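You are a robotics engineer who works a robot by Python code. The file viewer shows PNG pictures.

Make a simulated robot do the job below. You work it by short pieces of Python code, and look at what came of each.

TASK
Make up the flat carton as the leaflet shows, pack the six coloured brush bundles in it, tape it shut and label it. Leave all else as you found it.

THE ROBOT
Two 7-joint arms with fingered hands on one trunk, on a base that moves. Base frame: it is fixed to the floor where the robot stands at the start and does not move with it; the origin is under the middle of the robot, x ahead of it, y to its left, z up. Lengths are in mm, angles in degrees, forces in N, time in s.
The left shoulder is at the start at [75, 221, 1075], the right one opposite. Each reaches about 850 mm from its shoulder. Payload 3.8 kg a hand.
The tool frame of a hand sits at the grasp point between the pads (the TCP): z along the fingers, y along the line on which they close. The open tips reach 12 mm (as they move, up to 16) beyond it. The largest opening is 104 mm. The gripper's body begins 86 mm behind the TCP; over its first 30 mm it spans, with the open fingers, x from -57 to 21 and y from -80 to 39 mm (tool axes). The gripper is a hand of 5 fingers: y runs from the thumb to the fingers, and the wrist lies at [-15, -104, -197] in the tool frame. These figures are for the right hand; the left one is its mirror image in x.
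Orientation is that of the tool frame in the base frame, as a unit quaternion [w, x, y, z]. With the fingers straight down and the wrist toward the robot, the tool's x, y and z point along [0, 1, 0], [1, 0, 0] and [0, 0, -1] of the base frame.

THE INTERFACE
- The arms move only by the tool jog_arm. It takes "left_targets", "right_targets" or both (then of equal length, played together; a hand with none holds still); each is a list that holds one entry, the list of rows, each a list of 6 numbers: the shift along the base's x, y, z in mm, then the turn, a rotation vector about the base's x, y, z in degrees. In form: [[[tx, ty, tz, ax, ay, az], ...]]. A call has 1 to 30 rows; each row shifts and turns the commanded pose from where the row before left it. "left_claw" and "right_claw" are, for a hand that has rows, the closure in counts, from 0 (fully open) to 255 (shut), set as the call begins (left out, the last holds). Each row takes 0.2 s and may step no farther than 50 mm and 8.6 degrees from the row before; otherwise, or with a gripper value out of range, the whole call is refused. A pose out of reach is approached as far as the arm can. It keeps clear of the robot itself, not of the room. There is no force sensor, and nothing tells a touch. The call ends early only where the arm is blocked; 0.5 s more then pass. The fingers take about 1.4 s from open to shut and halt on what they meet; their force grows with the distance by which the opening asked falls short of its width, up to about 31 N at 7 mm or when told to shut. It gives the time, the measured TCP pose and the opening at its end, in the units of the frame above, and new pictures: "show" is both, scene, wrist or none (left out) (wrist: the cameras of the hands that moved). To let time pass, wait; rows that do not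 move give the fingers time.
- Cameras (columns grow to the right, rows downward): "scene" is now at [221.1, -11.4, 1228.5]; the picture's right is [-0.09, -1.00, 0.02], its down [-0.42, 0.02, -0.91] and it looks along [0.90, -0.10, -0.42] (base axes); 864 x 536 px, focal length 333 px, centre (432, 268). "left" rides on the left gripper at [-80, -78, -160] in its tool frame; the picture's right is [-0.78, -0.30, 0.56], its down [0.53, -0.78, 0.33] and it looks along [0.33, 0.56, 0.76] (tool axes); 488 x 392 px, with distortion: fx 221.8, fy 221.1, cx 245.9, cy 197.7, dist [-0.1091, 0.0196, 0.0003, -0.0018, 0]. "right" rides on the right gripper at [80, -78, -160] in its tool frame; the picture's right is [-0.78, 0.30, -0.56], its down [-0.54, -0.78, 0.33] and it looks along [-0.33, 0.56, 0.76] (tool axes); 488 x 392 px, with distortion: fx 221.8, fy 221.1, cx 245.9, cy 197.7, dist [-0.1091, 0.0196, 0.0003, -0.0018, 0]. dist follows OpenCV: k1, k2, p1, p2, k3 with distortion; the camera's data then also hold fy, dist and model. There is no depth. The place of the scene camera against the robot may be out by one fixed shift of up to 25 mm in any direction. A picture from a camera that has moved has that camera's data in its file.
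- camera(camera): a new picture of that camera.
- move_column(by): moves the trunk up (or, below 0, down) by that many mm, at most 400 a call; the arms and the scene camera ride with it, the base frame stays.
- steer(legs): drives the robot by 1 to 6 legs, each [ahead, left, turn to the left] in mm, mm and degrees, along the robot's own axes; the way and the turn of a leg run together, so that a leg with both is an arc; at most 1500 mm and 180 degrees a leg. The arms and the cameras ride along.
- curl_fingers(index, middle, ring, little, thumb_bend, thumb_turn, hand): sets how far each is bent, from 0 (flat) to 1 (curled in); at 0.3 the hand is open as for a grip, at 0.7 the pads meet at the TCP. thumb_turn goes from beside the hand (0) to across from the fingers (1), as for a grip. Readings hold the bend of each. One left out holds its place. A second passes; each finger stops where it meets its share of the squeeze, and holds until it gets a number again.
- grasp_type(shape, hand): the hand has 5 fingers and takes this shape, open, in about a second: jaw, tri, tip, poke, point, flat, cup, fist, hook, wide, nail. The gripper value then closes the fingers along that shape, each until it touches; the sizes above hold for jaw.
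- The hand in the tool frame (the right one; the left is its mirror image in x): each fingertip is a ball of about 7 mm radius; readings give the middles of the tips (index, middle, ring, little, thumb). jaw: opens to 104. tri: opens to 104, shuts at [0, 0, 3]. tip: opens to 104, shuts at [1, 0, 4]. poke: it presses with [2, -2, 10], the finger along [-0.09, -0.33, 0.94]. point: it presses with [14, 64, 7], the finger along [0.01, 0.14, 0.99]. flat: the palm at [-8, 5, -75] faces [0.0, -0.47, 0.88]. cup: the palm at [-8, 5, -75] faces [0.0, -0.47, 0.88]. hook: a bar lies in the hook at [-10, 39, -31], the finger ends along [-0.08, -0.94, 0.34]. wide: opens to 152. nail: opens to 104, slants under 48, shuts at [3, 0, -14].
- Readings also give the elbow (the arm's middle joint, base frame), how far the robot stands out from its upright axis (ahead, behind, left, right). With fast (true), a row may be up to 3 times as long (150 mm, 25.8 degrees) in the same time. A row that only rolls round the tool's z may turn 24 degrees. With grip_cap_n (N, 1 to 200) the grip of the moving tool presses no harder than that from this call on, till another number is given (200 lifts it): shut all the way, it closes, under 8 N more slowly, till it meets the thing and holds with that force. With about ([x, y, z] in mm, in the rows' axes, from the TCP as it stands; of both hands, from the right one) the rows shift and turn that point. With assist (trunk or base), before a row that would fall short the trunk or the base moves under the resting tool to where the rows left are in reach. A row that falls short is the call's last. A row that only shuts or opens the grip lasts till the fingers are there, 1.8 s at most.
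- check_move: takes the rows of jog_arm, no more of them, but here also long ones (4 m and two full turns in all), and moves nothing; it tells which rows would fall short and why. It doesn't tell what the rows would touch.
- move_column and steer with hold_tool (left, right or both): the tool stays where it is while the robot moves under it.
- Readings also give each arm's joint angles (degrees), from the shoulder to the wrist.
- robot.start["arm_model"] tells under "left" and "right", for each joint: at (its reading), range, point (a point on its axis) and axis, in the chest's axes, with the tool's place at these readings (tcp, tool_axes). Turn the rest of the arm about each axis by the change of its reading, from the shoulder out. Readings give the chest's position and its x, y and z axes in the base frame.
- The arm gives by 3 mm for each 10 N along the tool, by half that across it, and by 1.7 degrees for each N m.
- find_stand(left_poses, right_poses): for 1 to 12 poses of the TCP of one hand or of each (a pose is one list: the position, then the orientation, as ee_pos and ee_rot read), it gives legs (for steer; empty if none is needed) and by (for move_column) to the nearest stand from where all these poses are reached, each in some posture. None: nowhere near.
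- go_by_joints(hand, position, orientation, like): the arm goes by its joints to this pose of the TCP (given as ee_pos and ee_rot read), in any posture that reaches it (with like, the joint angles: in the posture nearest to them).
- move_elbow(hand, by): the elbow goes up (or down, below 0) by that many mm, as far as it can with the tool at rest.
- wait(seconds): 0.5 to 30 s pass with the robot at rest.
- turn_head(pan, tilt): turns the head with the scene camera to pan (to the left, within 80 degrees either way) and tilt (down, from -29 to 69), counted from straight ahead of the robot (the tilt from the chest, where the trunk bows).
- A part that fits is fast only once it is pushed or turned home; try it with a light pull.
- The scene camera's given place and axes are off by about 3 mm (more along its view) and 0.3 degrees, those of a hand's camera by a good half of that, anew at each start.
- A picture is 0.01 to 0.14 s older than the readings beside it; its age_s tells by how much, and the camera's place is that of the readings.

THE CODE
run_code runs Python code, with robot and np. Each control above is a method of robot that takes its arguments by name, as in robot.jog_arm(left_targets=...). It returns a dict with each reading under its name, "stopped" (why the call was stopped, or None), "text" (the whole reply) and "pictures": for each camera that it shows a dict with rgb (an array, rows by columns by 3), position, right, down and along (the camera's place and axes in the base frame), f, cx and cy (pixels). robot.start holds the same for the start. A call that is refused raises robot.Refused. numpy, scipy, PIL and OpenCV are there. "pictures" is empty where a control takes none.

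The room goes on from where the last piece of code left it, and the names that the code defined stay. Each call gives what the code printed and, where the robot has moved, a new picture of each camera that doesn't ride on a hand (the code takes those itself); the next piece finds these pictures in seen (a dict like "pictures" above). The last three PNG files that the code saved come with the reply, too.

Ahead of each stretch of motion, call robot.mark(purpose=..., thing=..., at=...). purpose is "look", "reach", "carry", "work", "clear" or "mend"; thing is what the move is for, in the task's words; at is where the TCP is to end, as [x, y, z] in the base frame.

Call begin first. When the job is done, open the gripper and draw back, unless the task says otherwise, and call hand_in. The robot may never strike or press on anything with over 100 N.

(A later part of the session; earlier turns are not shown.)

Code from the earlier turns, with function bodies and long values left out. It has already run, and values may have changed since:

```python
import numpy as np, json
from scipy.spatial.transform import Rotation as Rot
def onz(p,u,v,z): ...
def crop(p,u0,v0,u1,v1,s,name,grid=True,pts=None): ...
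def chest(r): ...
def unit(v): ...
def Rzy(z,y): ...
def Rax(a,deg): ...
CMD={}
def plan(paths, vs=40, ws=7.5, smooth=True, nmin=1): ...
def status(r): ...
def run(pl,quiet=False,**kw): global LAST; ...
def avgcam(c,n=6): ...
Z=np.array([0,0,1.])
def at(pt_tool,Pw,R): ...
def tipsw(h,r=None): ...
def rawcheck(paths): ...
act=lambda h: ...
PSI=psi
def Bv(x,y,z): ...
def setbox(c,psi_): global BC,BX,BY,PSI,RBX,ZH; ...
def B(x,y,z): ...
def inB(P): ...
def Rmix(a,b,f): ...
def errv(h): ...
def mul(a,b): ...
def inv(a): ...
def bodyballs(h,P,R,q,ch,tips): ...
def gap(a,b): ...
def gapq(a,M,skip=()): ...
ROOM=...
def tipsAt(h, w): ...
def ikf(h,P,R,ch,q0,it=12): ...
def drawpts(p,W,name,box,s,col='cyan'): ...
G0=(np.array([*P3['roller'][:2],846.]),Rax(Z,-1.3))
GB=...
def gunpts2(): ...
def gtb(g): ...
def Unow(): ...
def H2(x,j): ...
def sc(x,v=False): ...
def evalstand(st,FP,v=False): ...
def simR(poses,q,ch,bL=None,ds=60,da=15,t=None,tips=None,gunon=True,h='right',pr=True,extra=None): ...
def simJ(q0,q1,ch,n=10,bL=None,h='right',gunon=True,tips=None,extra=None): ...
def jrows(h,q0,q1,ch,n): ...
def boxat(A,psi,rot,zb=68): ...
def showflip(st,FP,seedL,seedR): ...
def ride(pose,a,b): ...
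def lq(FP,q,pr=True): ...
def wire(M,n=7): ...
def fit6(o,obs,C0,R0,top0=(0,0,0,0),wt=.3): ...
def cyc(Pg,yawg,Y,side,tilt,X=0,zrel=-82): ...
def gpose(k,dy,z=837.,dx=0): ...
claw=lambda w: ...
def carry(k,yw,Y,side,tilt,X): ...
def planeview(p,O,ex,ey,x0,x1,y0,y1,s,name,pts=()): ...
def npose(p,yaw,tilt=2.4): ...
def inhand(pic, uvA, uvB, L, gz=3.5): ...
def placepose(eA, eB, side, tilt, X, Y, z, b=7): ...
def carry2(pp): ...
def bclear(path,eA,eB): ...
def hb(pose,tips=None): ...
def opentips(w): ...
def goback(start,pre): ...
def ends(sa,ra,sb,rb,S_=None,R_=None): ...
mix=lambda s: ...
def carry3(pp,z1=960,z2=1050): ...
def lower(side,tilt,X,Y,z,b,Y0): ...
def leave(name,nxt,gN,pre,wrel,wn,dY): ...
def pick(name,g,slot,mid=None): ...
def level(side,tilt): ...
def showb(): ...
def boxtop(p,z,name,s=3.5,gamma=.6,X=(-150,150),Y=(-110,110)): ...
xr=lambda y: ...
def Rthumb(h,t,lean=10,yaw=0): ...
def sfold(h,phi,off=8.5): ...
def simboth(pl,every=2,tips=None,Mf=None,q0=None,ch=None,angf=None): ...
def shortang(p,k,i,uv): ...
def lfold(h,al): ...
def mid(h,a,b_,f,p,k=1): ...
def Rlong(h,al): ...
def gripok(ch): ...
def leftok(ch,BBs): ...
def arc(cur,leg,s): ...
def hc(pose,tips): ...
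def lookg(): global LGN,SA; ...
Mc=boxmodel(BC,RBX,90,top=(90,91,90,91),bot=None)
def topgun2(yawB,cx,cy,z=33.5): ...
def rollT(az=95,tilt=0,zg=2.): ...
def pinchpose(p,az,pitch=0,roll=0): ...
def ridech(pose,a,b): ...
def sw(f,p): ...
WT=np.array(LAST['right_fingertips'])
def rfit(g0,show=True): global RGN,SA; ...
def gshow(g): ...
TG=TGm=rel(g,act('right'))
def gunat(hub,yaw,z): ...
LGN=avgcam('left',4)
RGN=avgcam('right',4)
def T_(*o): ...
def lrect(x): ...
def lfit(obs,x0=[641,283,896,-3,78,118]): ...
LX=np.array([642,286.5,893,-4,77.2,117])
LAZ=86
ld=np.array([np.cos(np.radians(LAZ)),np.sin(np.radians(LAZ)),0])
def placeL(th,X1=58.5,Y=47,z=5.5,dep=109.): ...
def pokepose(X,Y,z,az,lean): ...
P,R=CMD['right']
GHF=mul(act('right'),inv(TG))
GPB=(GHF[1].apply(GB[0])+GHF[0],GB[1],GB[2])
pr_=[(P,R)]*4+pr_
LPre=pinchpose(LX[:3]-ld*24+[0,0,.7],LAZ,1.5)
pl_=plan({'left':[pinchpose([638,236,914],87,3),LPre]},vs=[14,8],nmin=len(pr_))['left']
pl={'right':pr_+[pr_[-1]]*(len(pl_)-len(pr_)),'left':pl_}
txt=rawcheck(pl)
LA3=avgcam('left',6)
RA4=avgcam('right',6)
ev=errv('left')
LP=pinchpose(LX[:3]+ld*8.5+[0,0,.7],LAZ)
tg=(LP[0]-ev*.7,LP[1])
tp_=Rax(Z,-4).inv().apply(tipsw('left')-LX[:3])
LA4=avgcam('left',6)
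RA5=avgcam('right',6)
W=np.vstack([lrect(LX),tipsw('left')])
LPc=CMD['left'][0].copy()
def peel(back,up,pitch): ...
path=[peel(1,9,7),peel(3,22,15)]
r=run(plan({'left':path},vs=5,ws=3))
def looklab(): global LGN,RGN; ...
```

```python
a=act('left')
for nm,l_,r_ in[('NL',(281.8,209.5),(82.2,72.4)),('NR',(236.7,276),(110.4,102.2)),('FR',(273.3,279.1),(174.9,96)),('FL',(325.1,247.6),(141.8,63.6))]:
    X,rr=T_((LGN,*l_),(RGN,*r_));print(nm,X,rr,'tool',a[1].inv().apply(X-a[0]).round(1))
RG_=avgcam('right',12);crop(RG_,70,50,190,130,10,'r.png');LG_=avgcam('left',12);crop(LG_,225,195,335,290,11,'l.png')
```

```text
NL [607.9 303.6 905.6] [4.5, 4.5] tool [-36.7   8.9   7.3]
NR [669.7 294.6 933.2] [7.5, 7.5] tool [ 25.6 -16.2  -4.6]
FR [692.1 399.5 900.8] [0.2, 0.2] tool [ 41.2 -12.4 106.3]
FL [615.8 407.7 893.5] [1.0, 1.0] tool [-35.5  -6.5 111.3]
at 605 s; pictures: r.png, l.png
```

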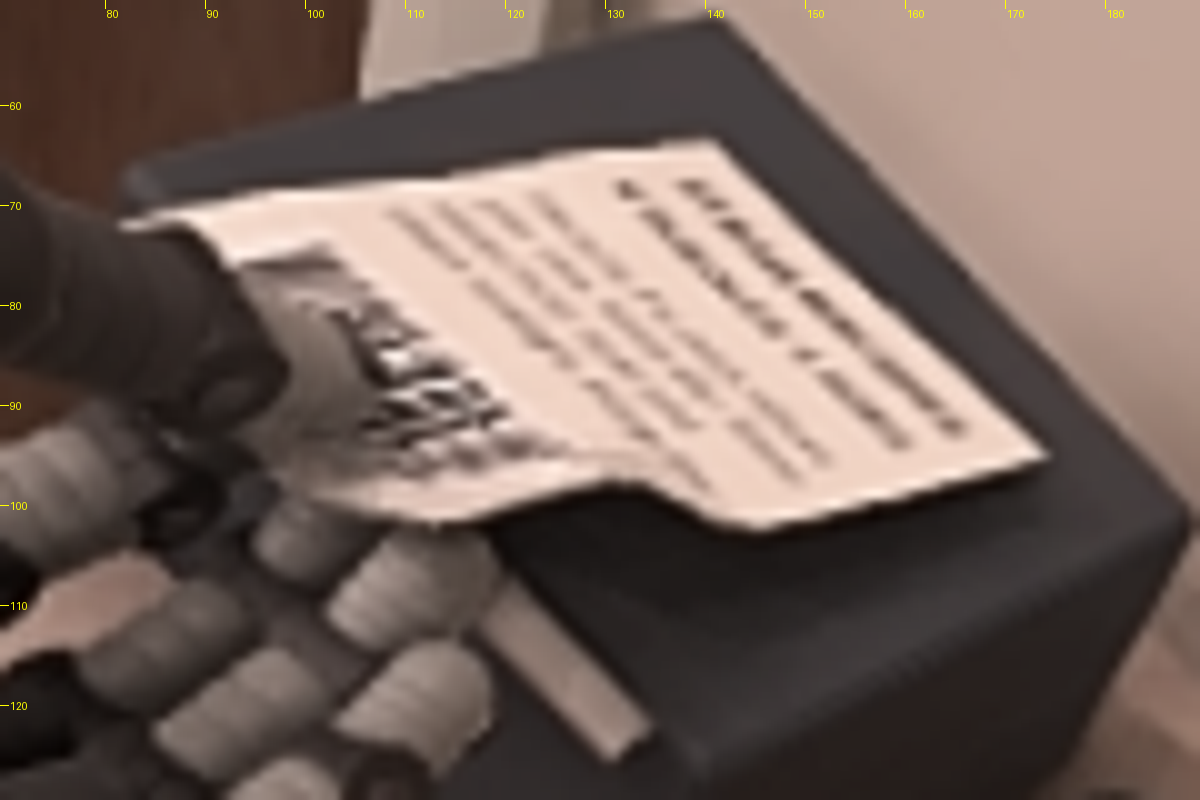

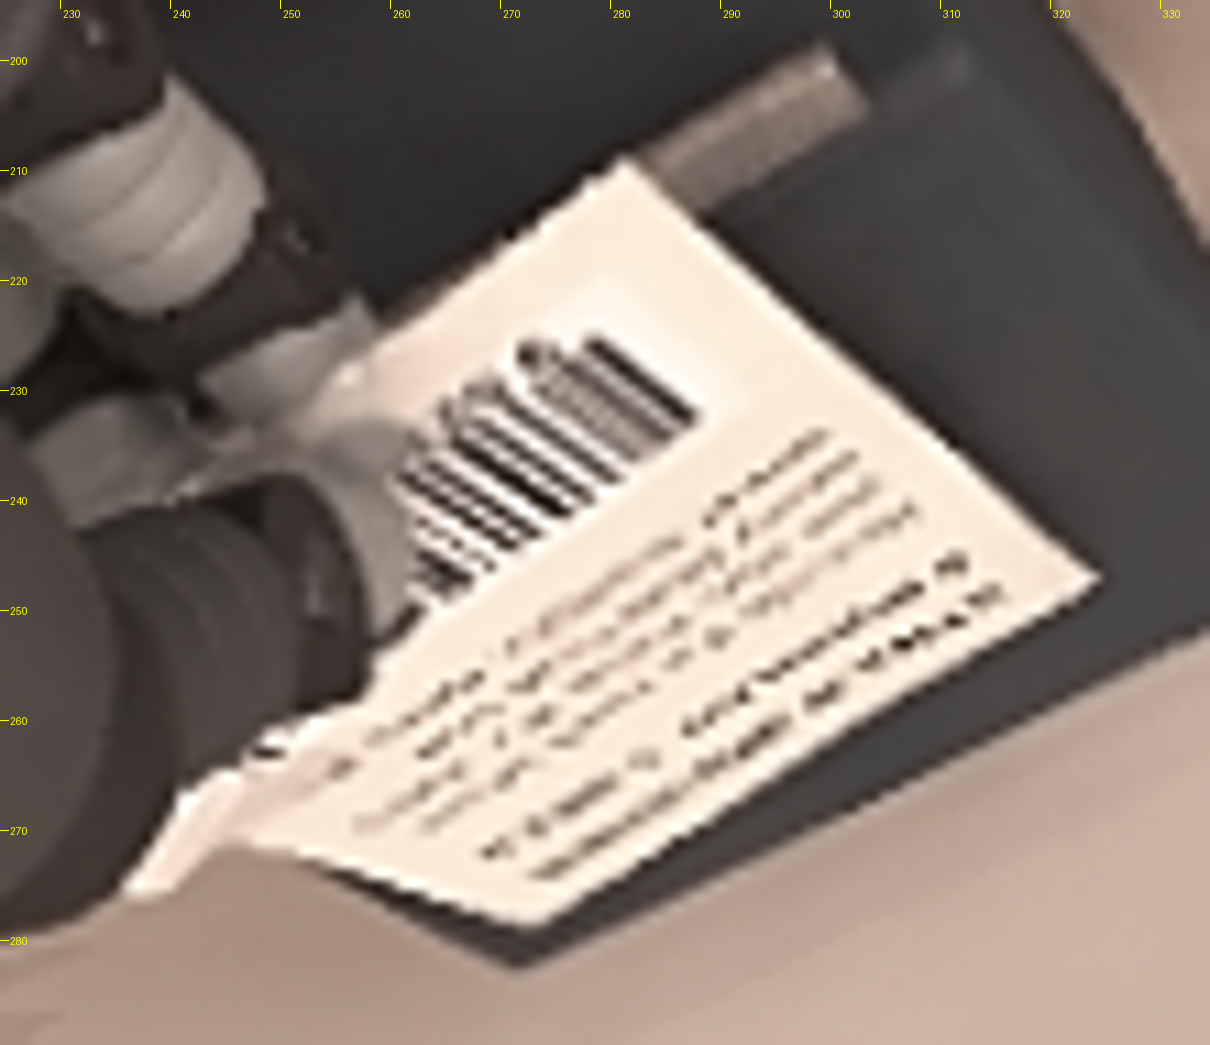

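```python
r=robot.curl_fingers(index=.73,middle=.705,ring=.64,little=.64,thumb_bend=.73,hand='left');LAST=r;status(r);print(r['left_fingertips'])
LGN=avgcam('left',8);RGN=avgcam('right',8);crop(RGN,70,50,190,130,10,'r.png');crop(LGN,225,195,335,290,11,'l.png')
```

```text
t 606.0 stopped: None
  left [643.8 296.9 916.3] err [-0.   -0.41 -0.24] [ 0.04 -0.24  0.35] w 0.0 bend [0.69, 0.66, 0.7, 0.7, 0.71, 1.0] q [  75    9  -87   54 -135   52   53] elb [ 447. -121. 1135.]
  right [ 869.7  225.2 1003.2] err [ 1.7  0.2 -1.8] [-0.09 -0.39  0.27] w 144.4 bend [0.17, 0.18, 0.15, 0.02, 0.0, 1.0] q [ 53  26 -27  82  34 -80  13] elb [1018. -158. 1068.]
[[-5.6, 9.5, 4.0], [9.8, 11.3, 3.7], [27.4, 7.1, 1.2], [42.2, 8.1, -11.7], [-0.1, -1.5, 0.7]]
at 606 s; pictures: scene, r.png, l.png
```

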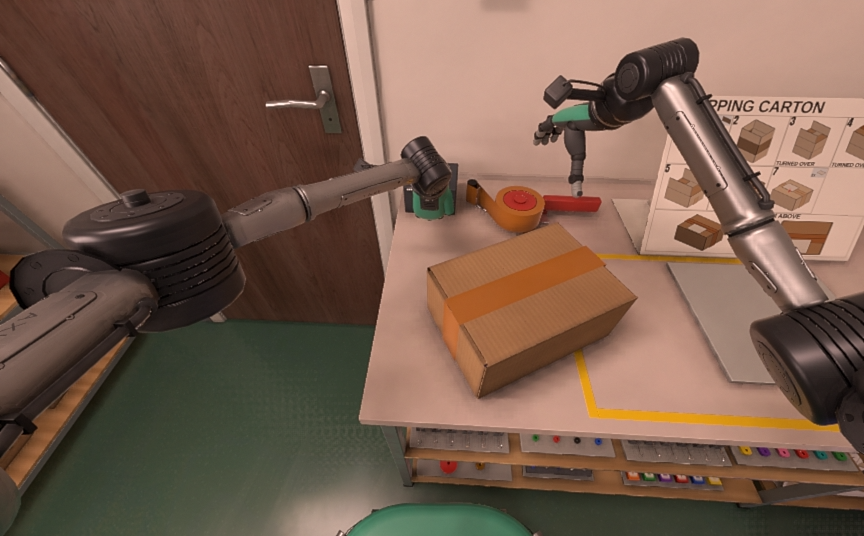

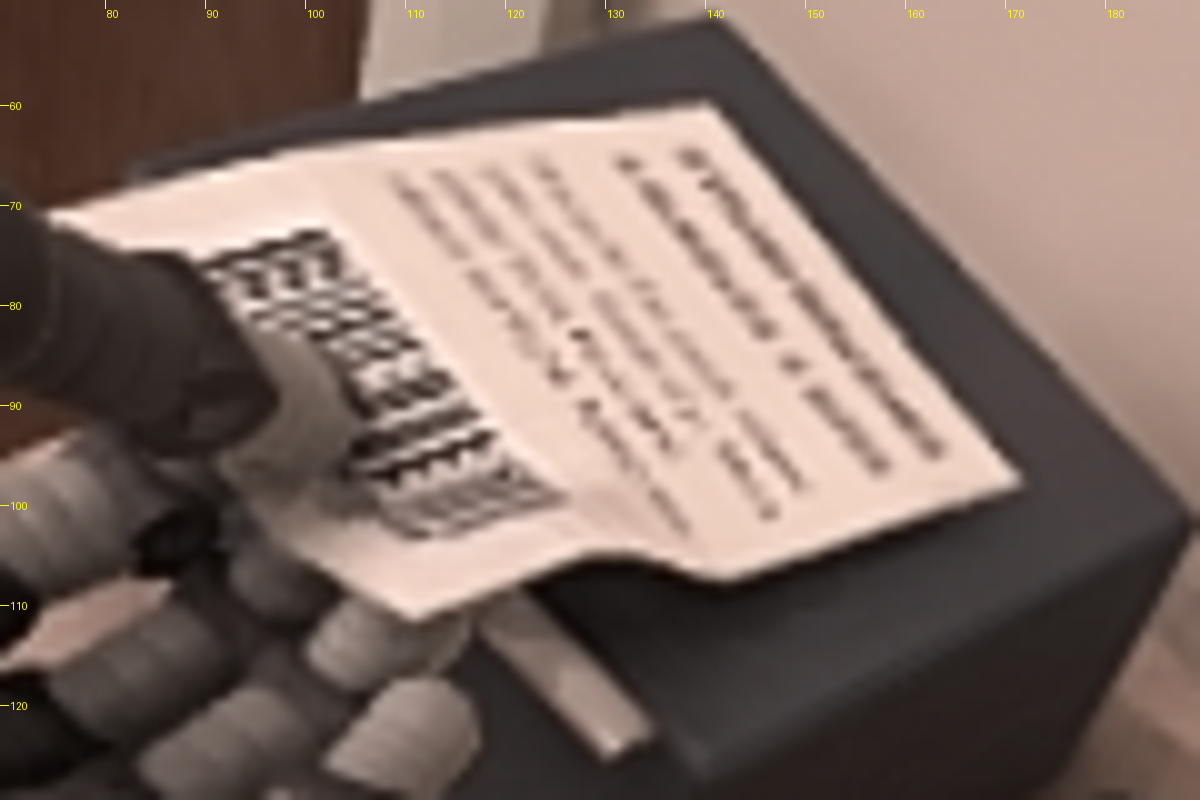

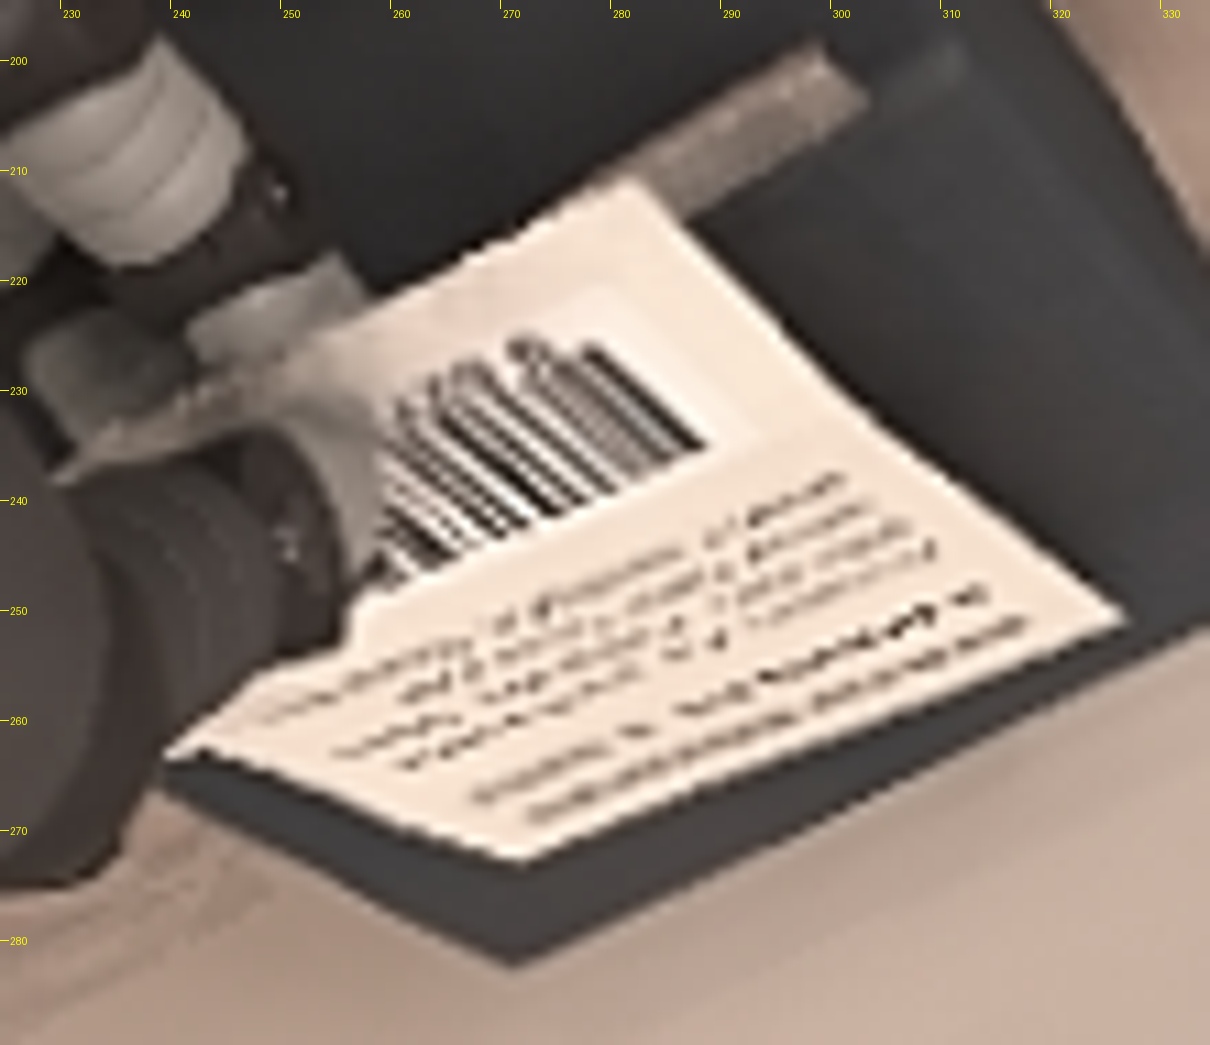

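```python
path=[peel(0,48,16),pinchpose([652,262,975],78,16)]
robot.mark(purpose='carry',thing='label',at=placeL(25)[0].round().tolist())
print(rawcheck({'left':path}))
r=run(plan({'left':path},vs=[9,16],ws=4));print(r['left_fingertips'])
LGN=avgcam('left',8);RGN=avgcam('right',8);SA=avgcam('scene',5);crop(RGN,0,0,200,160,6,'r.png');crop(LGN,215,180,345,300,9,'l.png');crop(SA,380,110,480,210,10,'s.png')
```

```text
every row is in reach
t 607.8 stopped: None
  left [651.4 261.8 973.1] err [-0.6 -0.2 -1.9] [-0.02 -0.16  0.39] w 0.0 bend [0.69, 0.66, 0.7, 0.7, 0.71, 1.0] q [  79   19  -85   73 -130   60   49] elb [ 393. -120. 1160.]
  right [ 869.8  225.4 1003. ] err [ 1.8  0.4 -2. ] [-0.21 -0.4   0.27] w 144.4 bend [0.17, 0.18, 0.15, 0.02, 0.0, 1.0] q [ 53  26 -27  82  34 -80  13] elb [1018. -158. 1068.]
[[-5.6, 9.5, 4.0], [9.8, 11.3, 3.7], [26.9, 7.5, 0.6], [43.4, 8.3, -11.7], [-0.1, -1.5, 0.7]]
at 608 s; pictures: scene, r.png, l.png, s.png
```

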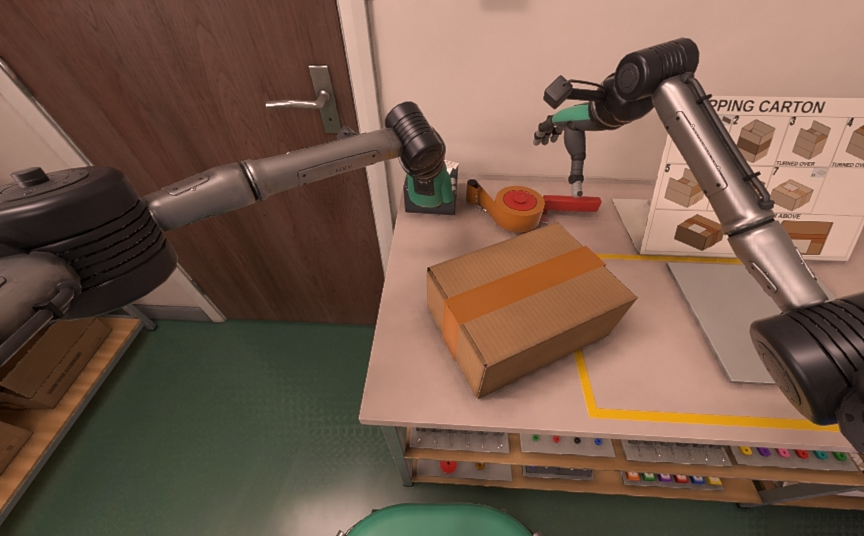

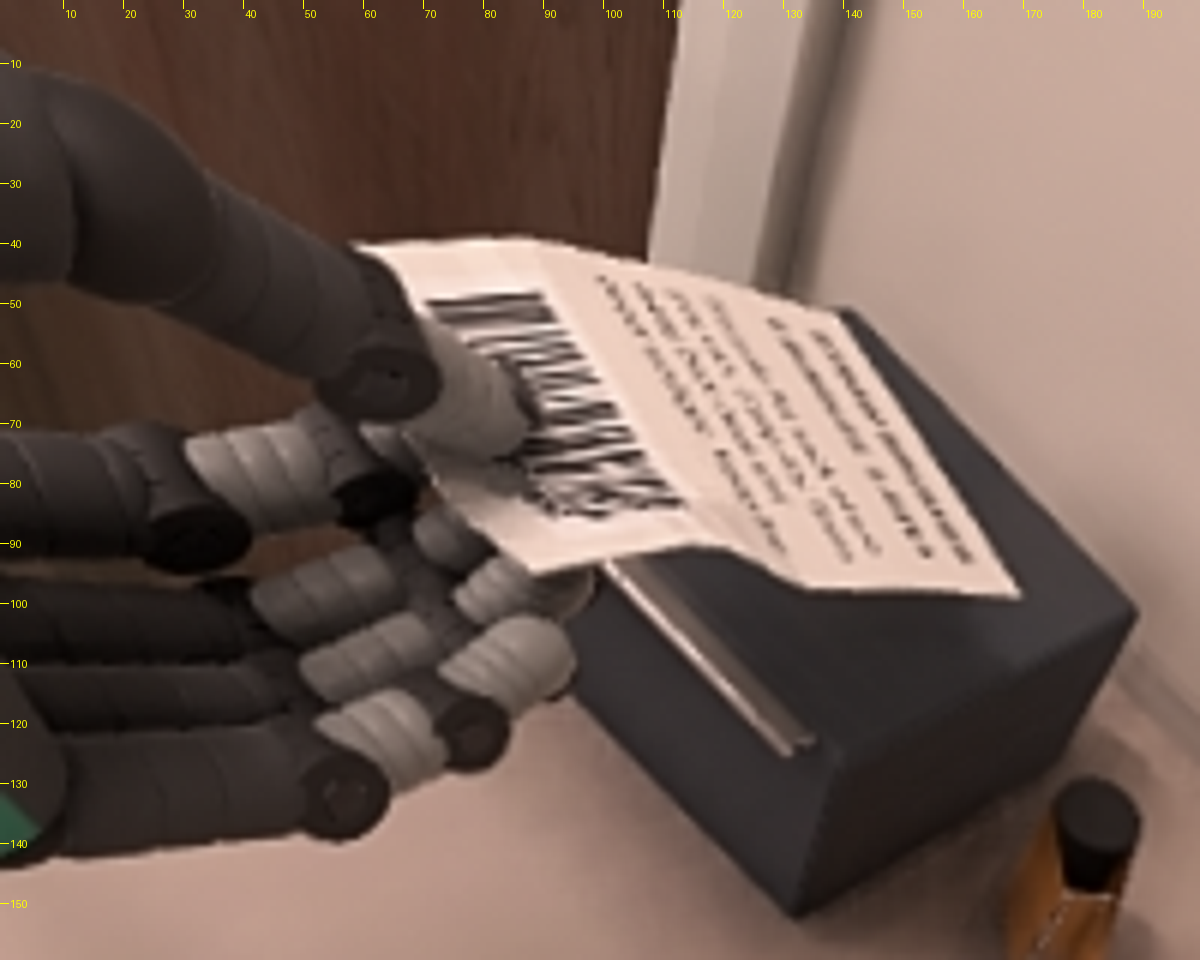

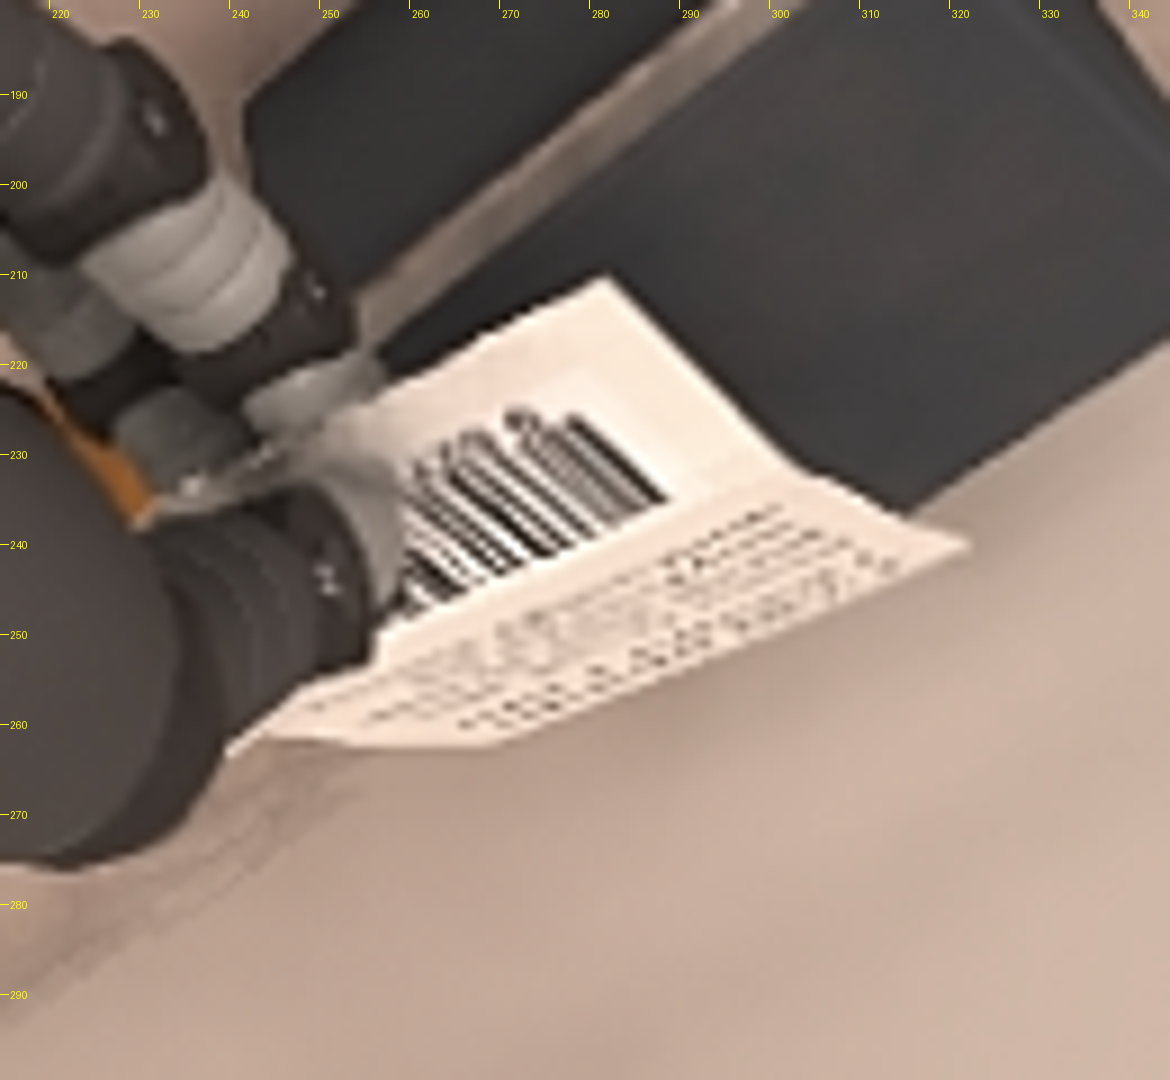

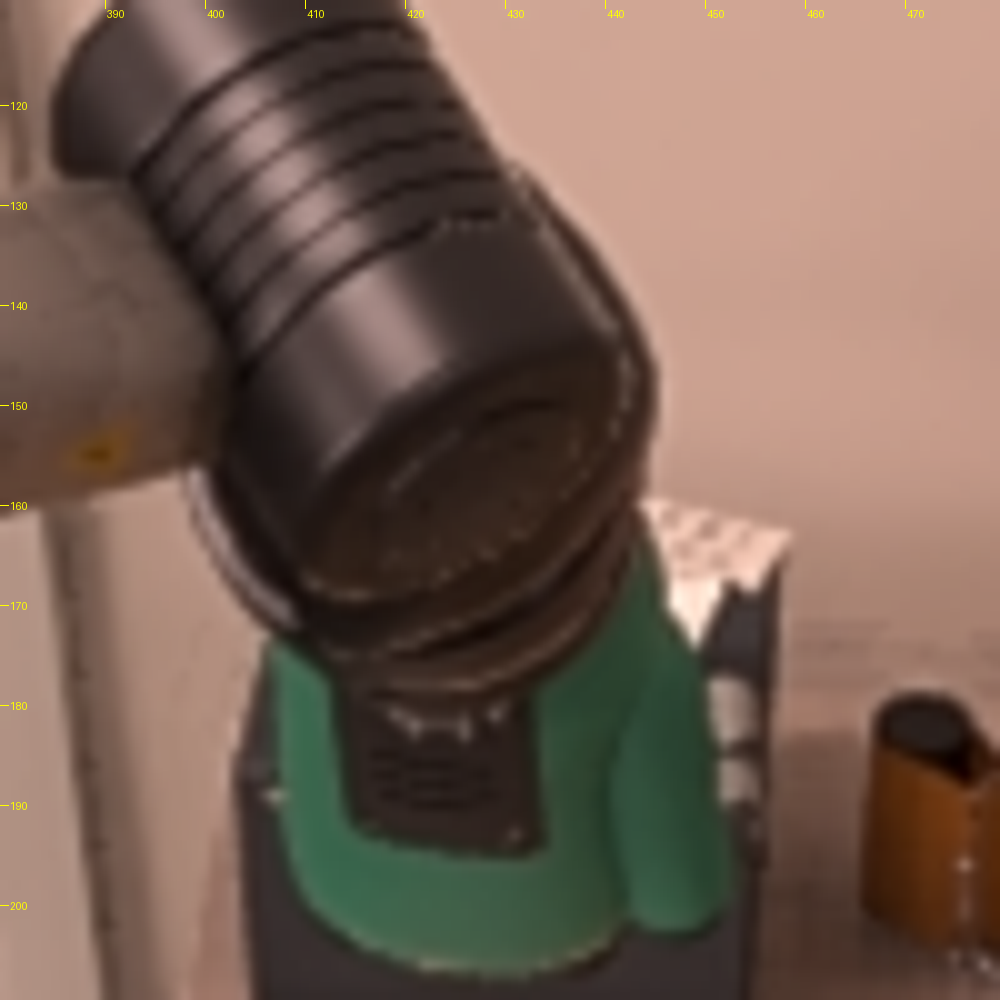

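```python
a=act('left');LS={}
for nm,l_,r_ in[('NL',(282,210),(58.5,40)),('HL',(303,231.5),(88,39)),('FL',(322.6,240),(139,51.5)),('FR',(268,262.6),(169.7,99.3)),('HR',(240,263.5),(114,90.3))]:
    X,rr=T_((LGN,*l_),(RGN,*r_));LS[nm]=a[1].inv().apply(X-a[0]);print(nm,X,rr,'tool',LS[nm].round(1))
print(T_((LGN,268,262.6),(RGN,169.7,99.3),(SA,458.8,163)))
print(np.linalg.norm(LS['FL']-LS['FR']),np.linalg.norm(LS['NL']-LS['HL']),np.linalg.norm(LS['FL']-LS['HL']),np.linalg.norm(LS['HR']-LS['HL']))
# where the right camera sees the left finger tips against their readings
drawpts(RGN,tipsw('left'),'r.png',(0,0,200,160),6)
```

```text
NL [614.6 270.9 967.6] [3.8, 3.8] tool [-37.9   4.8   2.9]
HL [621.  301.4 969.6] [0.1, 0.1] tool [-37.8  -5.7  32.3]
FL [634.3 368.9 944.1] [0.8, 0.8] tool [-38.4  -0.2 105.5]
FR [709.1 350.5 937.1] [0.4, 0.4] tool [ 38.6   7.6 104.6]
HR [686.3 277.  971.3] [2.6, 2.6] tool [31.1 -4.2 21.6]
(array([708.5, 350.4, 937.6]), [0.8, 0.6, 1.0])
77.34726885934636 31.228352502173404 73.37158850672377 69.73048113988598
at 608 s; pictures: r.png
```

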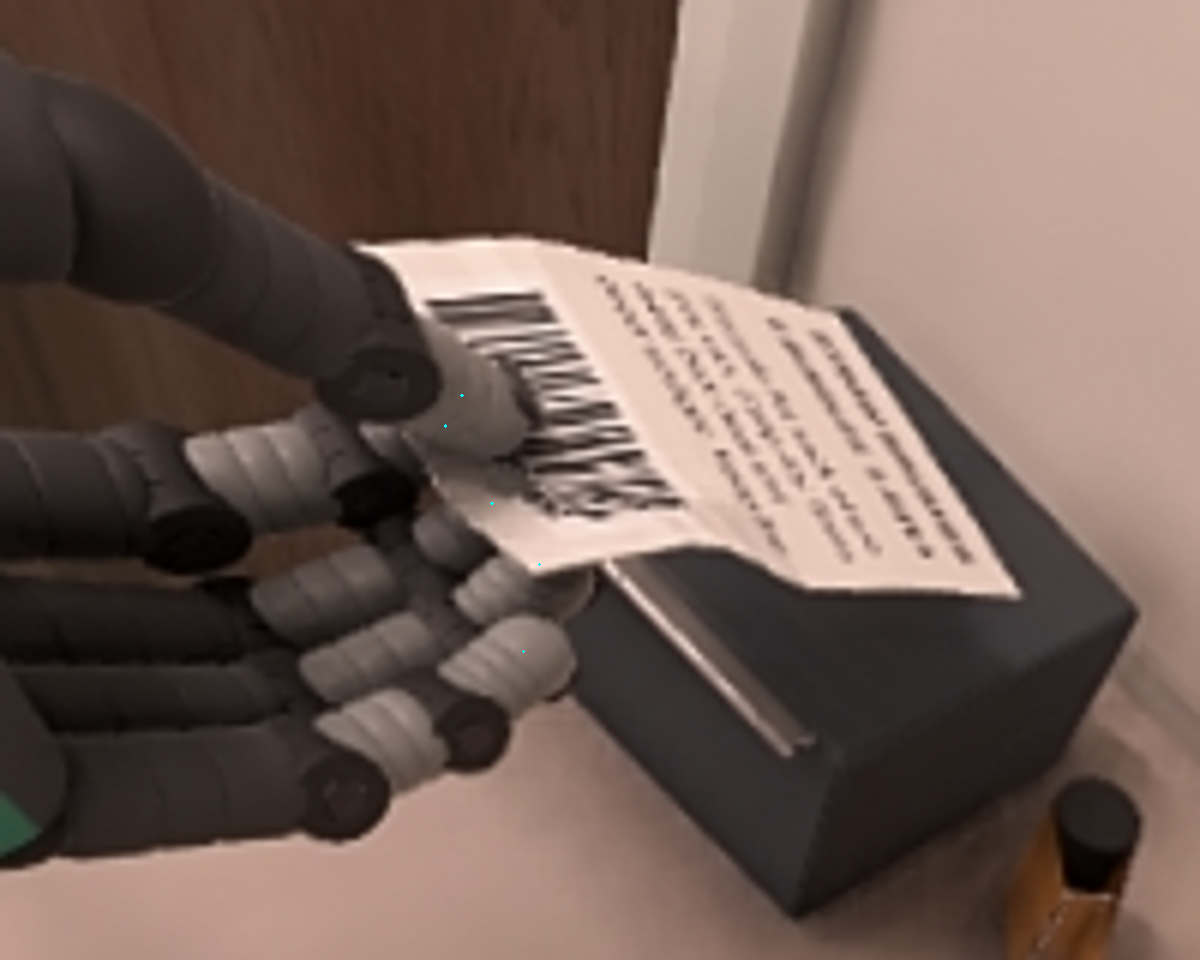

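```python
EF=(LS['FL']+LS['FR'])/2;ED=unit(LS['FR']-LS['FL'])
def placeL(th,X1=58.5,Y=48,z=5.2,yaw=0,EF_=None,ED_=None):
    ef=EF if EF_ is None else EF_;ed=ED if ED_ is None else ED_
    R=pinchpose([0,0,0],PSI,th)[1];d=R.apply(ed);tgt=-Rax(Z,yaw).apply(BY)
    ax=np.cross(d,tgt);R=Rot.from_rotvec(unit(ax)*np.arcsin(np.linalg.norm(ax)))*R
    return B(X1,Y,z)-R.apply(ef),R
def pressR(X,Y,z,az=None,lean=1.5):
    az=PSI+90 if az is None else az
    y=np.array([np.cos(np.radians(az)),np.sin(np.radians(az)),0]);R=Rzy(-Z,y)*Rax([1,0,0],-lean);return at(np.array([0,0,3.5]),B(X,Y,z),R)
TLc=np.array(LAST['left_fingertips']);TRp=tipsAt('right',22)
LH=placeL(29,z=22);RH=pressR(62,44,70)
Lp=[(np.array([690,175,1015.]),Rmix(CMD['left'][1],LH[1],.5)),(LH[0]+[-8,22,18],Rmix(CMD['left'][1],LH[1],.92)),LH]
Rp=[(np.array([890,170,1030.]),Rmix(CMD['right'][1],RH[1],.45)),(RH[0]+[28,20,22],Rmix(CMD['right'][1],RH[1],.9)),RH]
pl=plan({'left':Lp,'right':Rp},vs=[24,24,12],ws=5)
ch=chest(LAST);q=np.array(LAST['right_joint angles']);ql=np.array(LAST['left_joint angles'])
LBP=np.array([LS['FL'],LS['FR'],(LS['FL']+LS['FR'])/2,LS['HL'],LS['HR']])
for i in range(len(pl['left'])):
    q,e=ikf('right',*pl['right'][i],ch,q,30);ql,el=ikf('left',*pl['left'][i],ch,ql,30)
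    bb=bodyballs('right',*pl['right'][i],q,ch,TRp if i>4 else WT);bl=bodyballs('left',*pl['left'][i],ql,ch,TLc);lb=(pl['left'][i][1].apply(LBP)+pl['left'][i][0],np.zeros(5),['lab']*5)
    print(q.round().astype(int),round(e),gapq(bb,{**Mc,**ROOM})[0],gap(bb,bl)[0],gap(bb,lb)[0],'|',ql.round().astype(int),round(el),gapq(bl,{**Mc,**ROOM})[0],gapq(lb,{**Mc,**ROOM})[0])
print(rawcheck({'left':pl['left']+[placeL(29,z=-5)],'right':pl['right']+[pressR(42,47,10)]}))
print(gapq(bodyballs('left',*placeL(29),ql,ch,TLc),Mc))
```

```text
[ 52  27 -26  85  36 -81  12] 0 82 116 151 | [  80   22  -84   78 -127   60   44] 0 74 48
[ 51  29 -25  88  38 -83  11] 0 89 127 141 | [  81   24  -84   82 -123   62   40] 0 86 57
[ 50  30 -24  91  39 -84  11] 0 94 136 132 | [  82   26  -83   85 -120   63   36] 0 80 64
[ 48  32 -23  94  41 -85  10] 0 98 142 121 | [  82   27  -83   88 -116   64   32] 0 75 69
[ 47  33 -22  96  42 -85   9] 0 100 143 111 | [  82   28  -82   91 -113   65   28] 0 68 74
[ 45  34 -21  99  43 -86   9] 0 83 140 105 | [  83   29  -82   93 -110   66   25] 0 60 79
[ 44  35 -21 102  44 -86   9] 0 83 131 85 | [  83   29  -82   96 -108   67   23] 0 52 59
[ 42  36 -20 105  45 -87   9] 0 83 119 68 | [  83   29  -81   98 -106   69   21] 0 49 38
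[ 40  37 -20 107  46 -87   9] 0 82 107 58 | [  83   28  -81  100 -104   70   19] 0 52 36
[ 39  37 -19 110  47 -87   9] 0 81 99 55 | [  83   28  -81  101 -102   71   16] 0 54 36
[ 38  37 -20 111  47 -87  10] 0 79 92 49 | [  83   28  -81  102 -100   71   15] 0 54 35
[ 37  37 -20 113  46 -87  10] 0 74 84 45 | [  83   28  -81  103 -100   71   15] 0 50 31
[ 36  37 -21 114  45 -87  11] 0 67 75 43 | [  82   28  -81  103 -100   71   14] 0 45 25
[ 35  36 -22 115  44 -86  12] 0 58 67 43 | [  82   28  -82  103 -100   70   13] 0 37 17
every row is in reach
(20, 'f1', 't2')
at 608 s; pictures: scene
```

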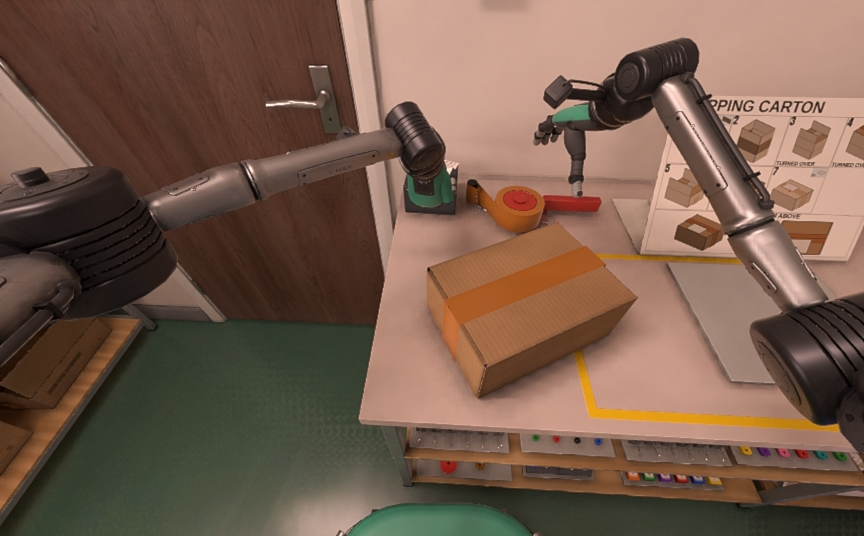

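```python
robot.mark(purpose='carry',thing='label',at=placeL(29)[0].round().tolist())
r=run(pl,right_claw=205);print(r['left_fingertips'],r['right_fingertips'])
LGN=avgcam('left',8);RGN=avgcam('right',8);SA=avgcam('scene',8)
TGT=np.array([B(x,y,5) for x in np.linspace(-58.5,58.5,13) for y in(9.4,86.6)]+[B(x,y,5) for x in(-58.5,58.5) for y in np.linspace(9.4,86.6,9)])
BOXE=np.array([B(x,y,4.6) for x in np.linspace(-129,129,27) for y in(92,24,-24)]+[B(129,y,4.6) for y in np.linspace(-92,92,13)])
a=act('left');LW=a[1].apply(LBP)+a[0]
drawpts(RGN,np.vstack([BOXE,LW]),'r.png',(40,60,360,330),3.6);drawpts(LGN,np.vstack([BOXE,LW]),'l.png',(180,150,400,330),5.5);drawpts(SA,np.vstack([BOXE,LW]),'s.png',(420,170,650,340),5)
```

```text
t 611.1 stopped: None
  left [ 756.1   54.7 1006.6] err [-1.39 -0.4  -1.15] [-0.19  0.15  0.56] w 0.0 bend [0.69, 0.66, 0.7, 0.7, 0.71, 1.0] q [  82   28  -82  103 -100   70   13] elb [ 349. -135. 1173.]
  right [ 843.4   91.8 1004.3] err [ 0.45 -1.59 -0.75] [ 0.05 -0.1   0.04] w 31.4 bend [0.59, 0.59, 0.58, 0.58, 0.58, 1.0] q [ 34  37 -22 115  44 -86  12] elb [1070. -230. 1032.]
[[-5.6, 9.5, 4.0], [9.8, 11.3, 3.7], [26.9, 7.5, 0.6], [43.4, 8.3, -11.7], [-0.1, -1.5, 0.7]] [[5.4, 22.2, 3.9], [-11.3, 22.1, 3.8], [-27.8, 23.3, 0.0], [-41.3, 24.5, -11.7], [-0.3, -22.5, 2.8]]
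at 611 s; pictures: scene, r.png, l.png, s.png
```

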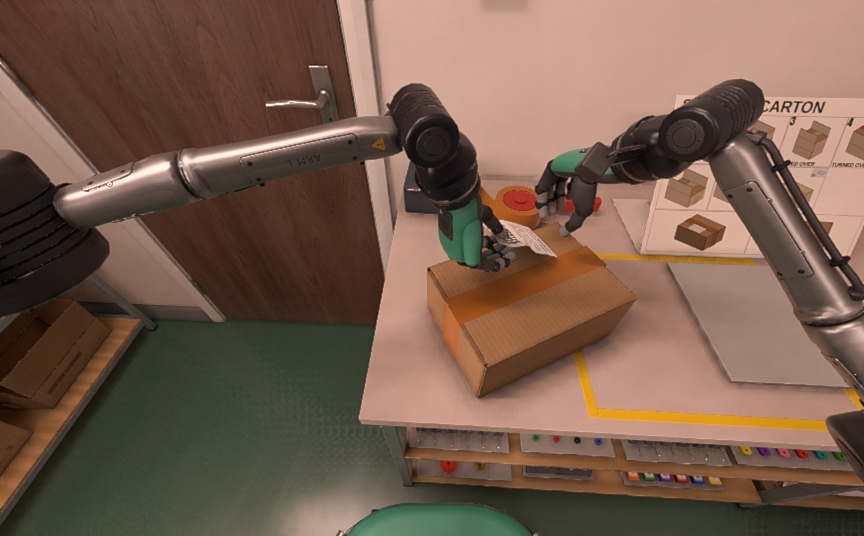

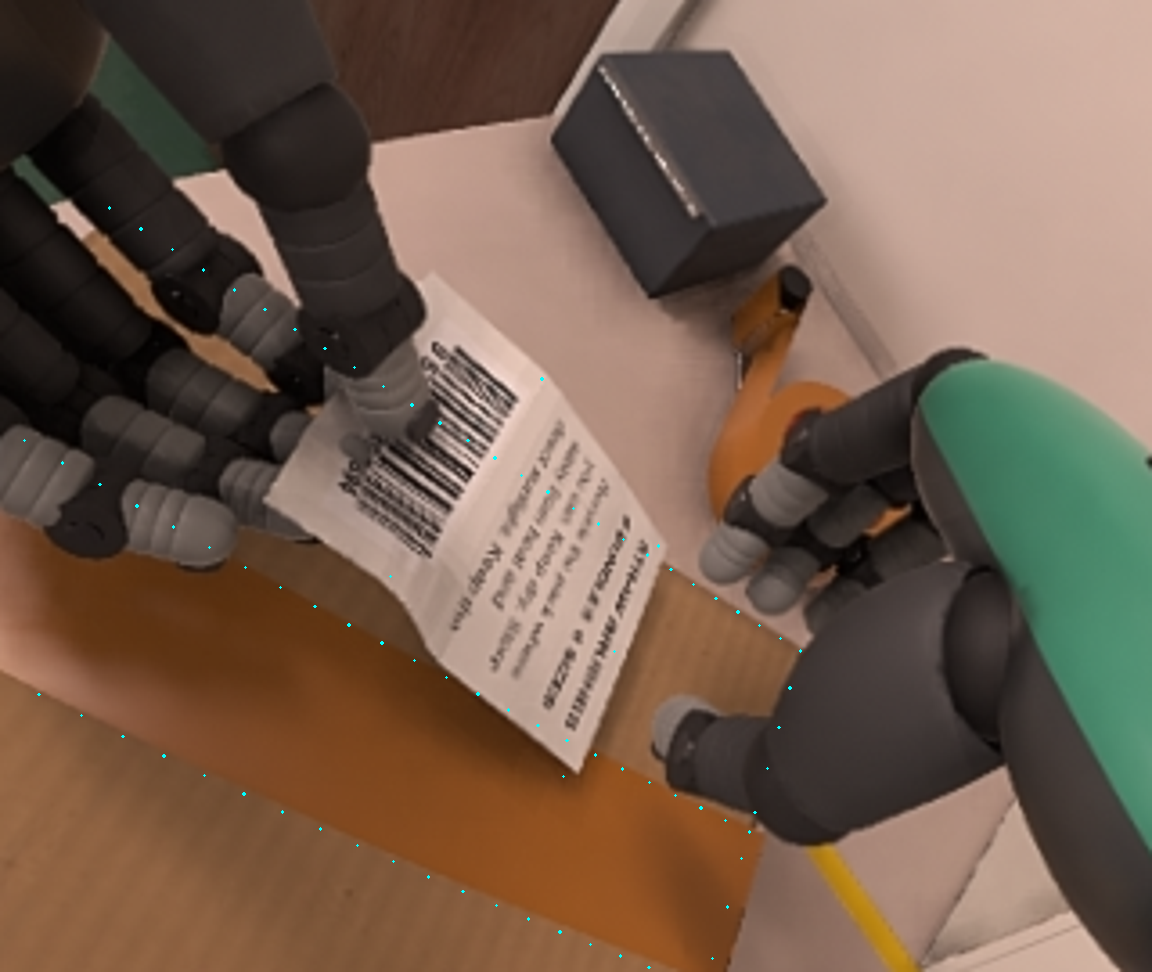

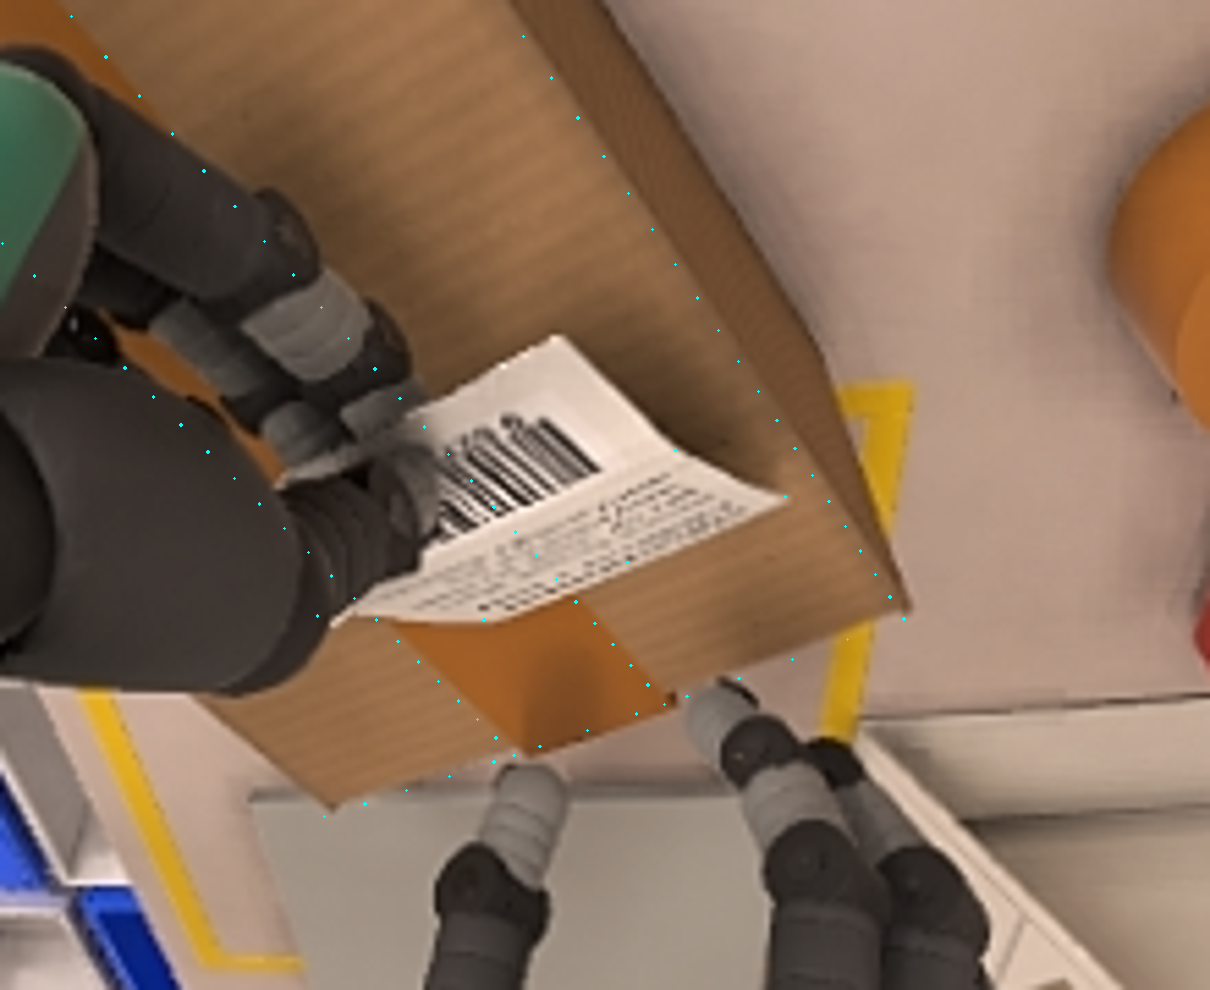

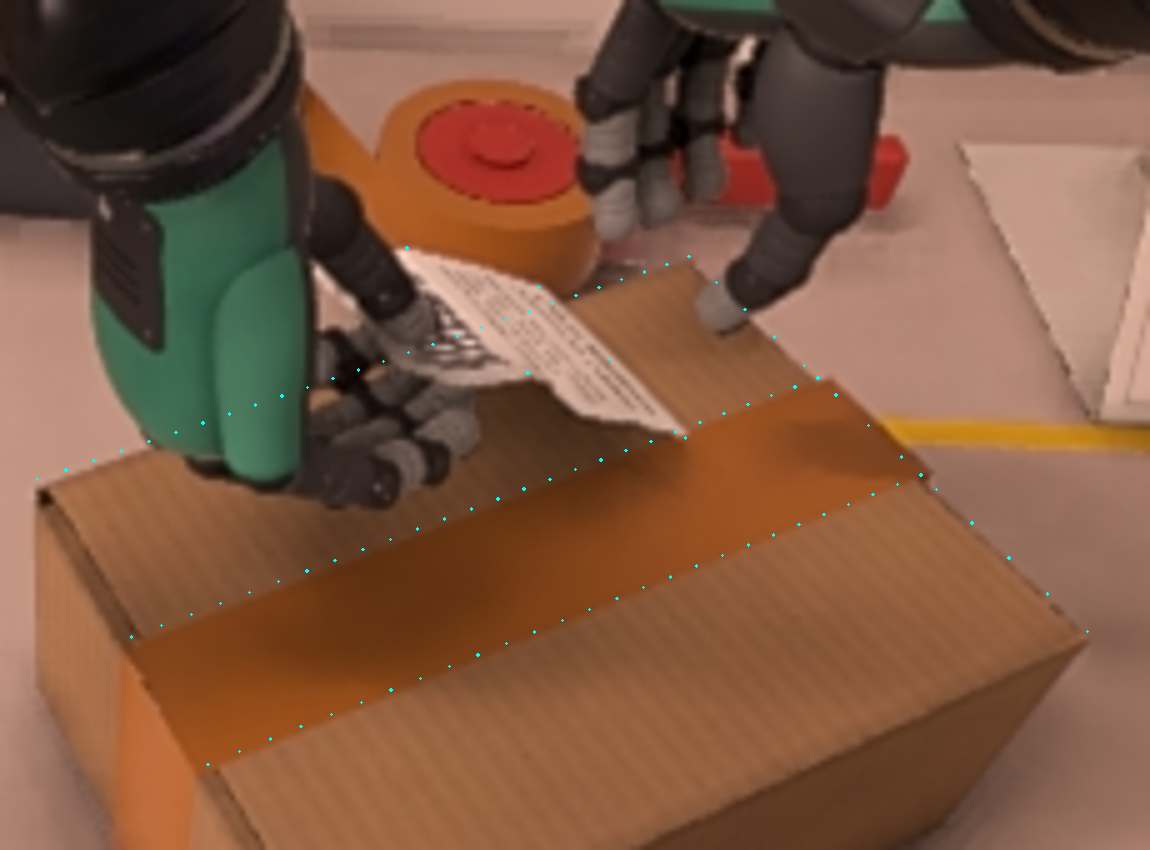

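```python
M_={}
for nm,o_ in[('FL',[(RGN,225.8,213.1),(LGN,323.1,240.5),(SA,529.6,228)]),('FR',[(RGN,200.6,274.7),(LGN,268.5,263.3),(SA,558,257.4)]),('NL',[(RGN,160.3,135.6),(LGN,281.8,210.9)]),
 ('box far right',[(LGN,345.8,260.9),(SA,558.2,222.2)]),('box near right',[(LGN,240.4,297.3),(SA,638,297.2)]),('tape far right',[(LGN,303.3,278.7),(SA,586.4,245.6),(RGN,252.2,290.6)]),('tape near right',[(LGN,276.4,287.5),(SA,606.4,264.8)])]:
    X,rr=T_(*o_);M_[nm]=X;print(nm,inB(X)[0].round(1),rr)
print('far edge of the carton in the left camera',[inB(onz(LGN,180+u/5.5-.5,150+v/5.5-.5,ZH+3.5))[0].round(1) for u,v in[(512,0),(690,272),(800,440)]])
print('tape edge, left camera',[inB(onz(LGN,180+u/5.5-.5,150+v/5.5-.5,ZH+4))[0].round(1) for u,v in[(55,0),(160,125),(582,598)]])
print('tape edge, scene',[inB(onz(SA,420+u/5-.5,170+v/5-.5,ZH+4))[0].round(1) for u,v in[(122,650),(400,543),(690,433),(832,378)]])
print('NR right cam at the NL height',inB(onz(RGN,113.1,197.8,M_['NL'][2]+4)))
print(inB(tipsw('left')).round(1).tolist())
```

```text
FL [60.3 87.8 18.4] [1.5, 1.1, 0.6]
FR [59.5 11.1 20.6] [2.0, 1.2, 0.9]
NL [-41.   85.9  70.8] [1.2, 1.2]
box far right [133.4  93.9  -0.6] [0.0, 0.0]
box near right [132.5 -92.2   0.5] [0.0, 0.0]
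tape far right [136.1  25.5   1.8] [0.5, 1.5, 1.9]
tape near right [136.7 -23.    0.7] [0.1, 0.1]
far edge of the carton in the left camera [array([-66.3,  93.8,   3.5]), array([ 4. , 93.5,  3.5]), array([58.8, 93.8,  3.5])]
tape edge, left camera [array([-113.4,   23.3,    4. ]), array([-82.1,  22.9,   4. ]), array([79.5, 25.7,  4. ])]
tape edge, scene [array([-133.4,   21.3,    4. ]), array([-37.4,  21.9,   4. ]), array([74., 22.,  4.]), array([133.9,  22.5,   4. ])]
NR right cam at the NL height [[-37.06  17.01  74.75]]
[[-34.5, 52.2, 64.4], [-34.6, 36.7, 64.2], [-34.3, 20.0, 70.5], [-44.3, 3.3, 77.2], [-31.7, 47.8, 76.0]]
at 611 s; pictures: none, as the robot has not moved
```

```python
P,R=CMD['left'];R2_=Rax(Z,-.3)*Rax(BX,.8)*R
path=[(P+Bv(.3,0,-12),R2_),(P+Bv(.3,0,-19),R2_),(P+Bv(-3.2,0,-26),R2_)]
robot.mark(purpose='carry',thing='label',at=path[-1][0].round().tolist())
r=run(plan({'left':path},vs=[7,4,4],ws=2,smooth=False))
def lab3():
    global LGN,RGN,SA
    LGN=avgcam('left',6);RGN=avgcam('right',6);SA=avgcam('scene',6)
    TG_=TGT-Z*1
    drawpts(RGN,TG_,'r.png',(70,100,300,330),5);drawpts(LGN,TG_,'l.png',(190,170,380,320),6);drawpts(SA,TG_,'s.png',(450,190,620,310),7)
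lab3()
```

```text
t 612.8 stopped: None
  left [754.6  52.5 981.8] err [-0.02 -1.19  0.05] [ 0.14 -0.31  0.3 ] w 0.0 bend [0.69, 0.66, 0.7, 0.7, 0.71, 1.0] q [  80   29  -84  104 -104   68   13] elb [ 344. -139. 1162.]
  right [ 843.3   92.1 1003.9] err [ 0.35 -1.29 -1.15] [ 0.05 -0.1   0.04] w 31.4 bend [0.59, 0.59, 0.58, 0.58, 0.58, 1.0] q [ 34  37 -22 115  44 -86  12] elb [1070. -230. 1032.]
at 613 s; pictures: scene, r.png, l.png, s.png
```

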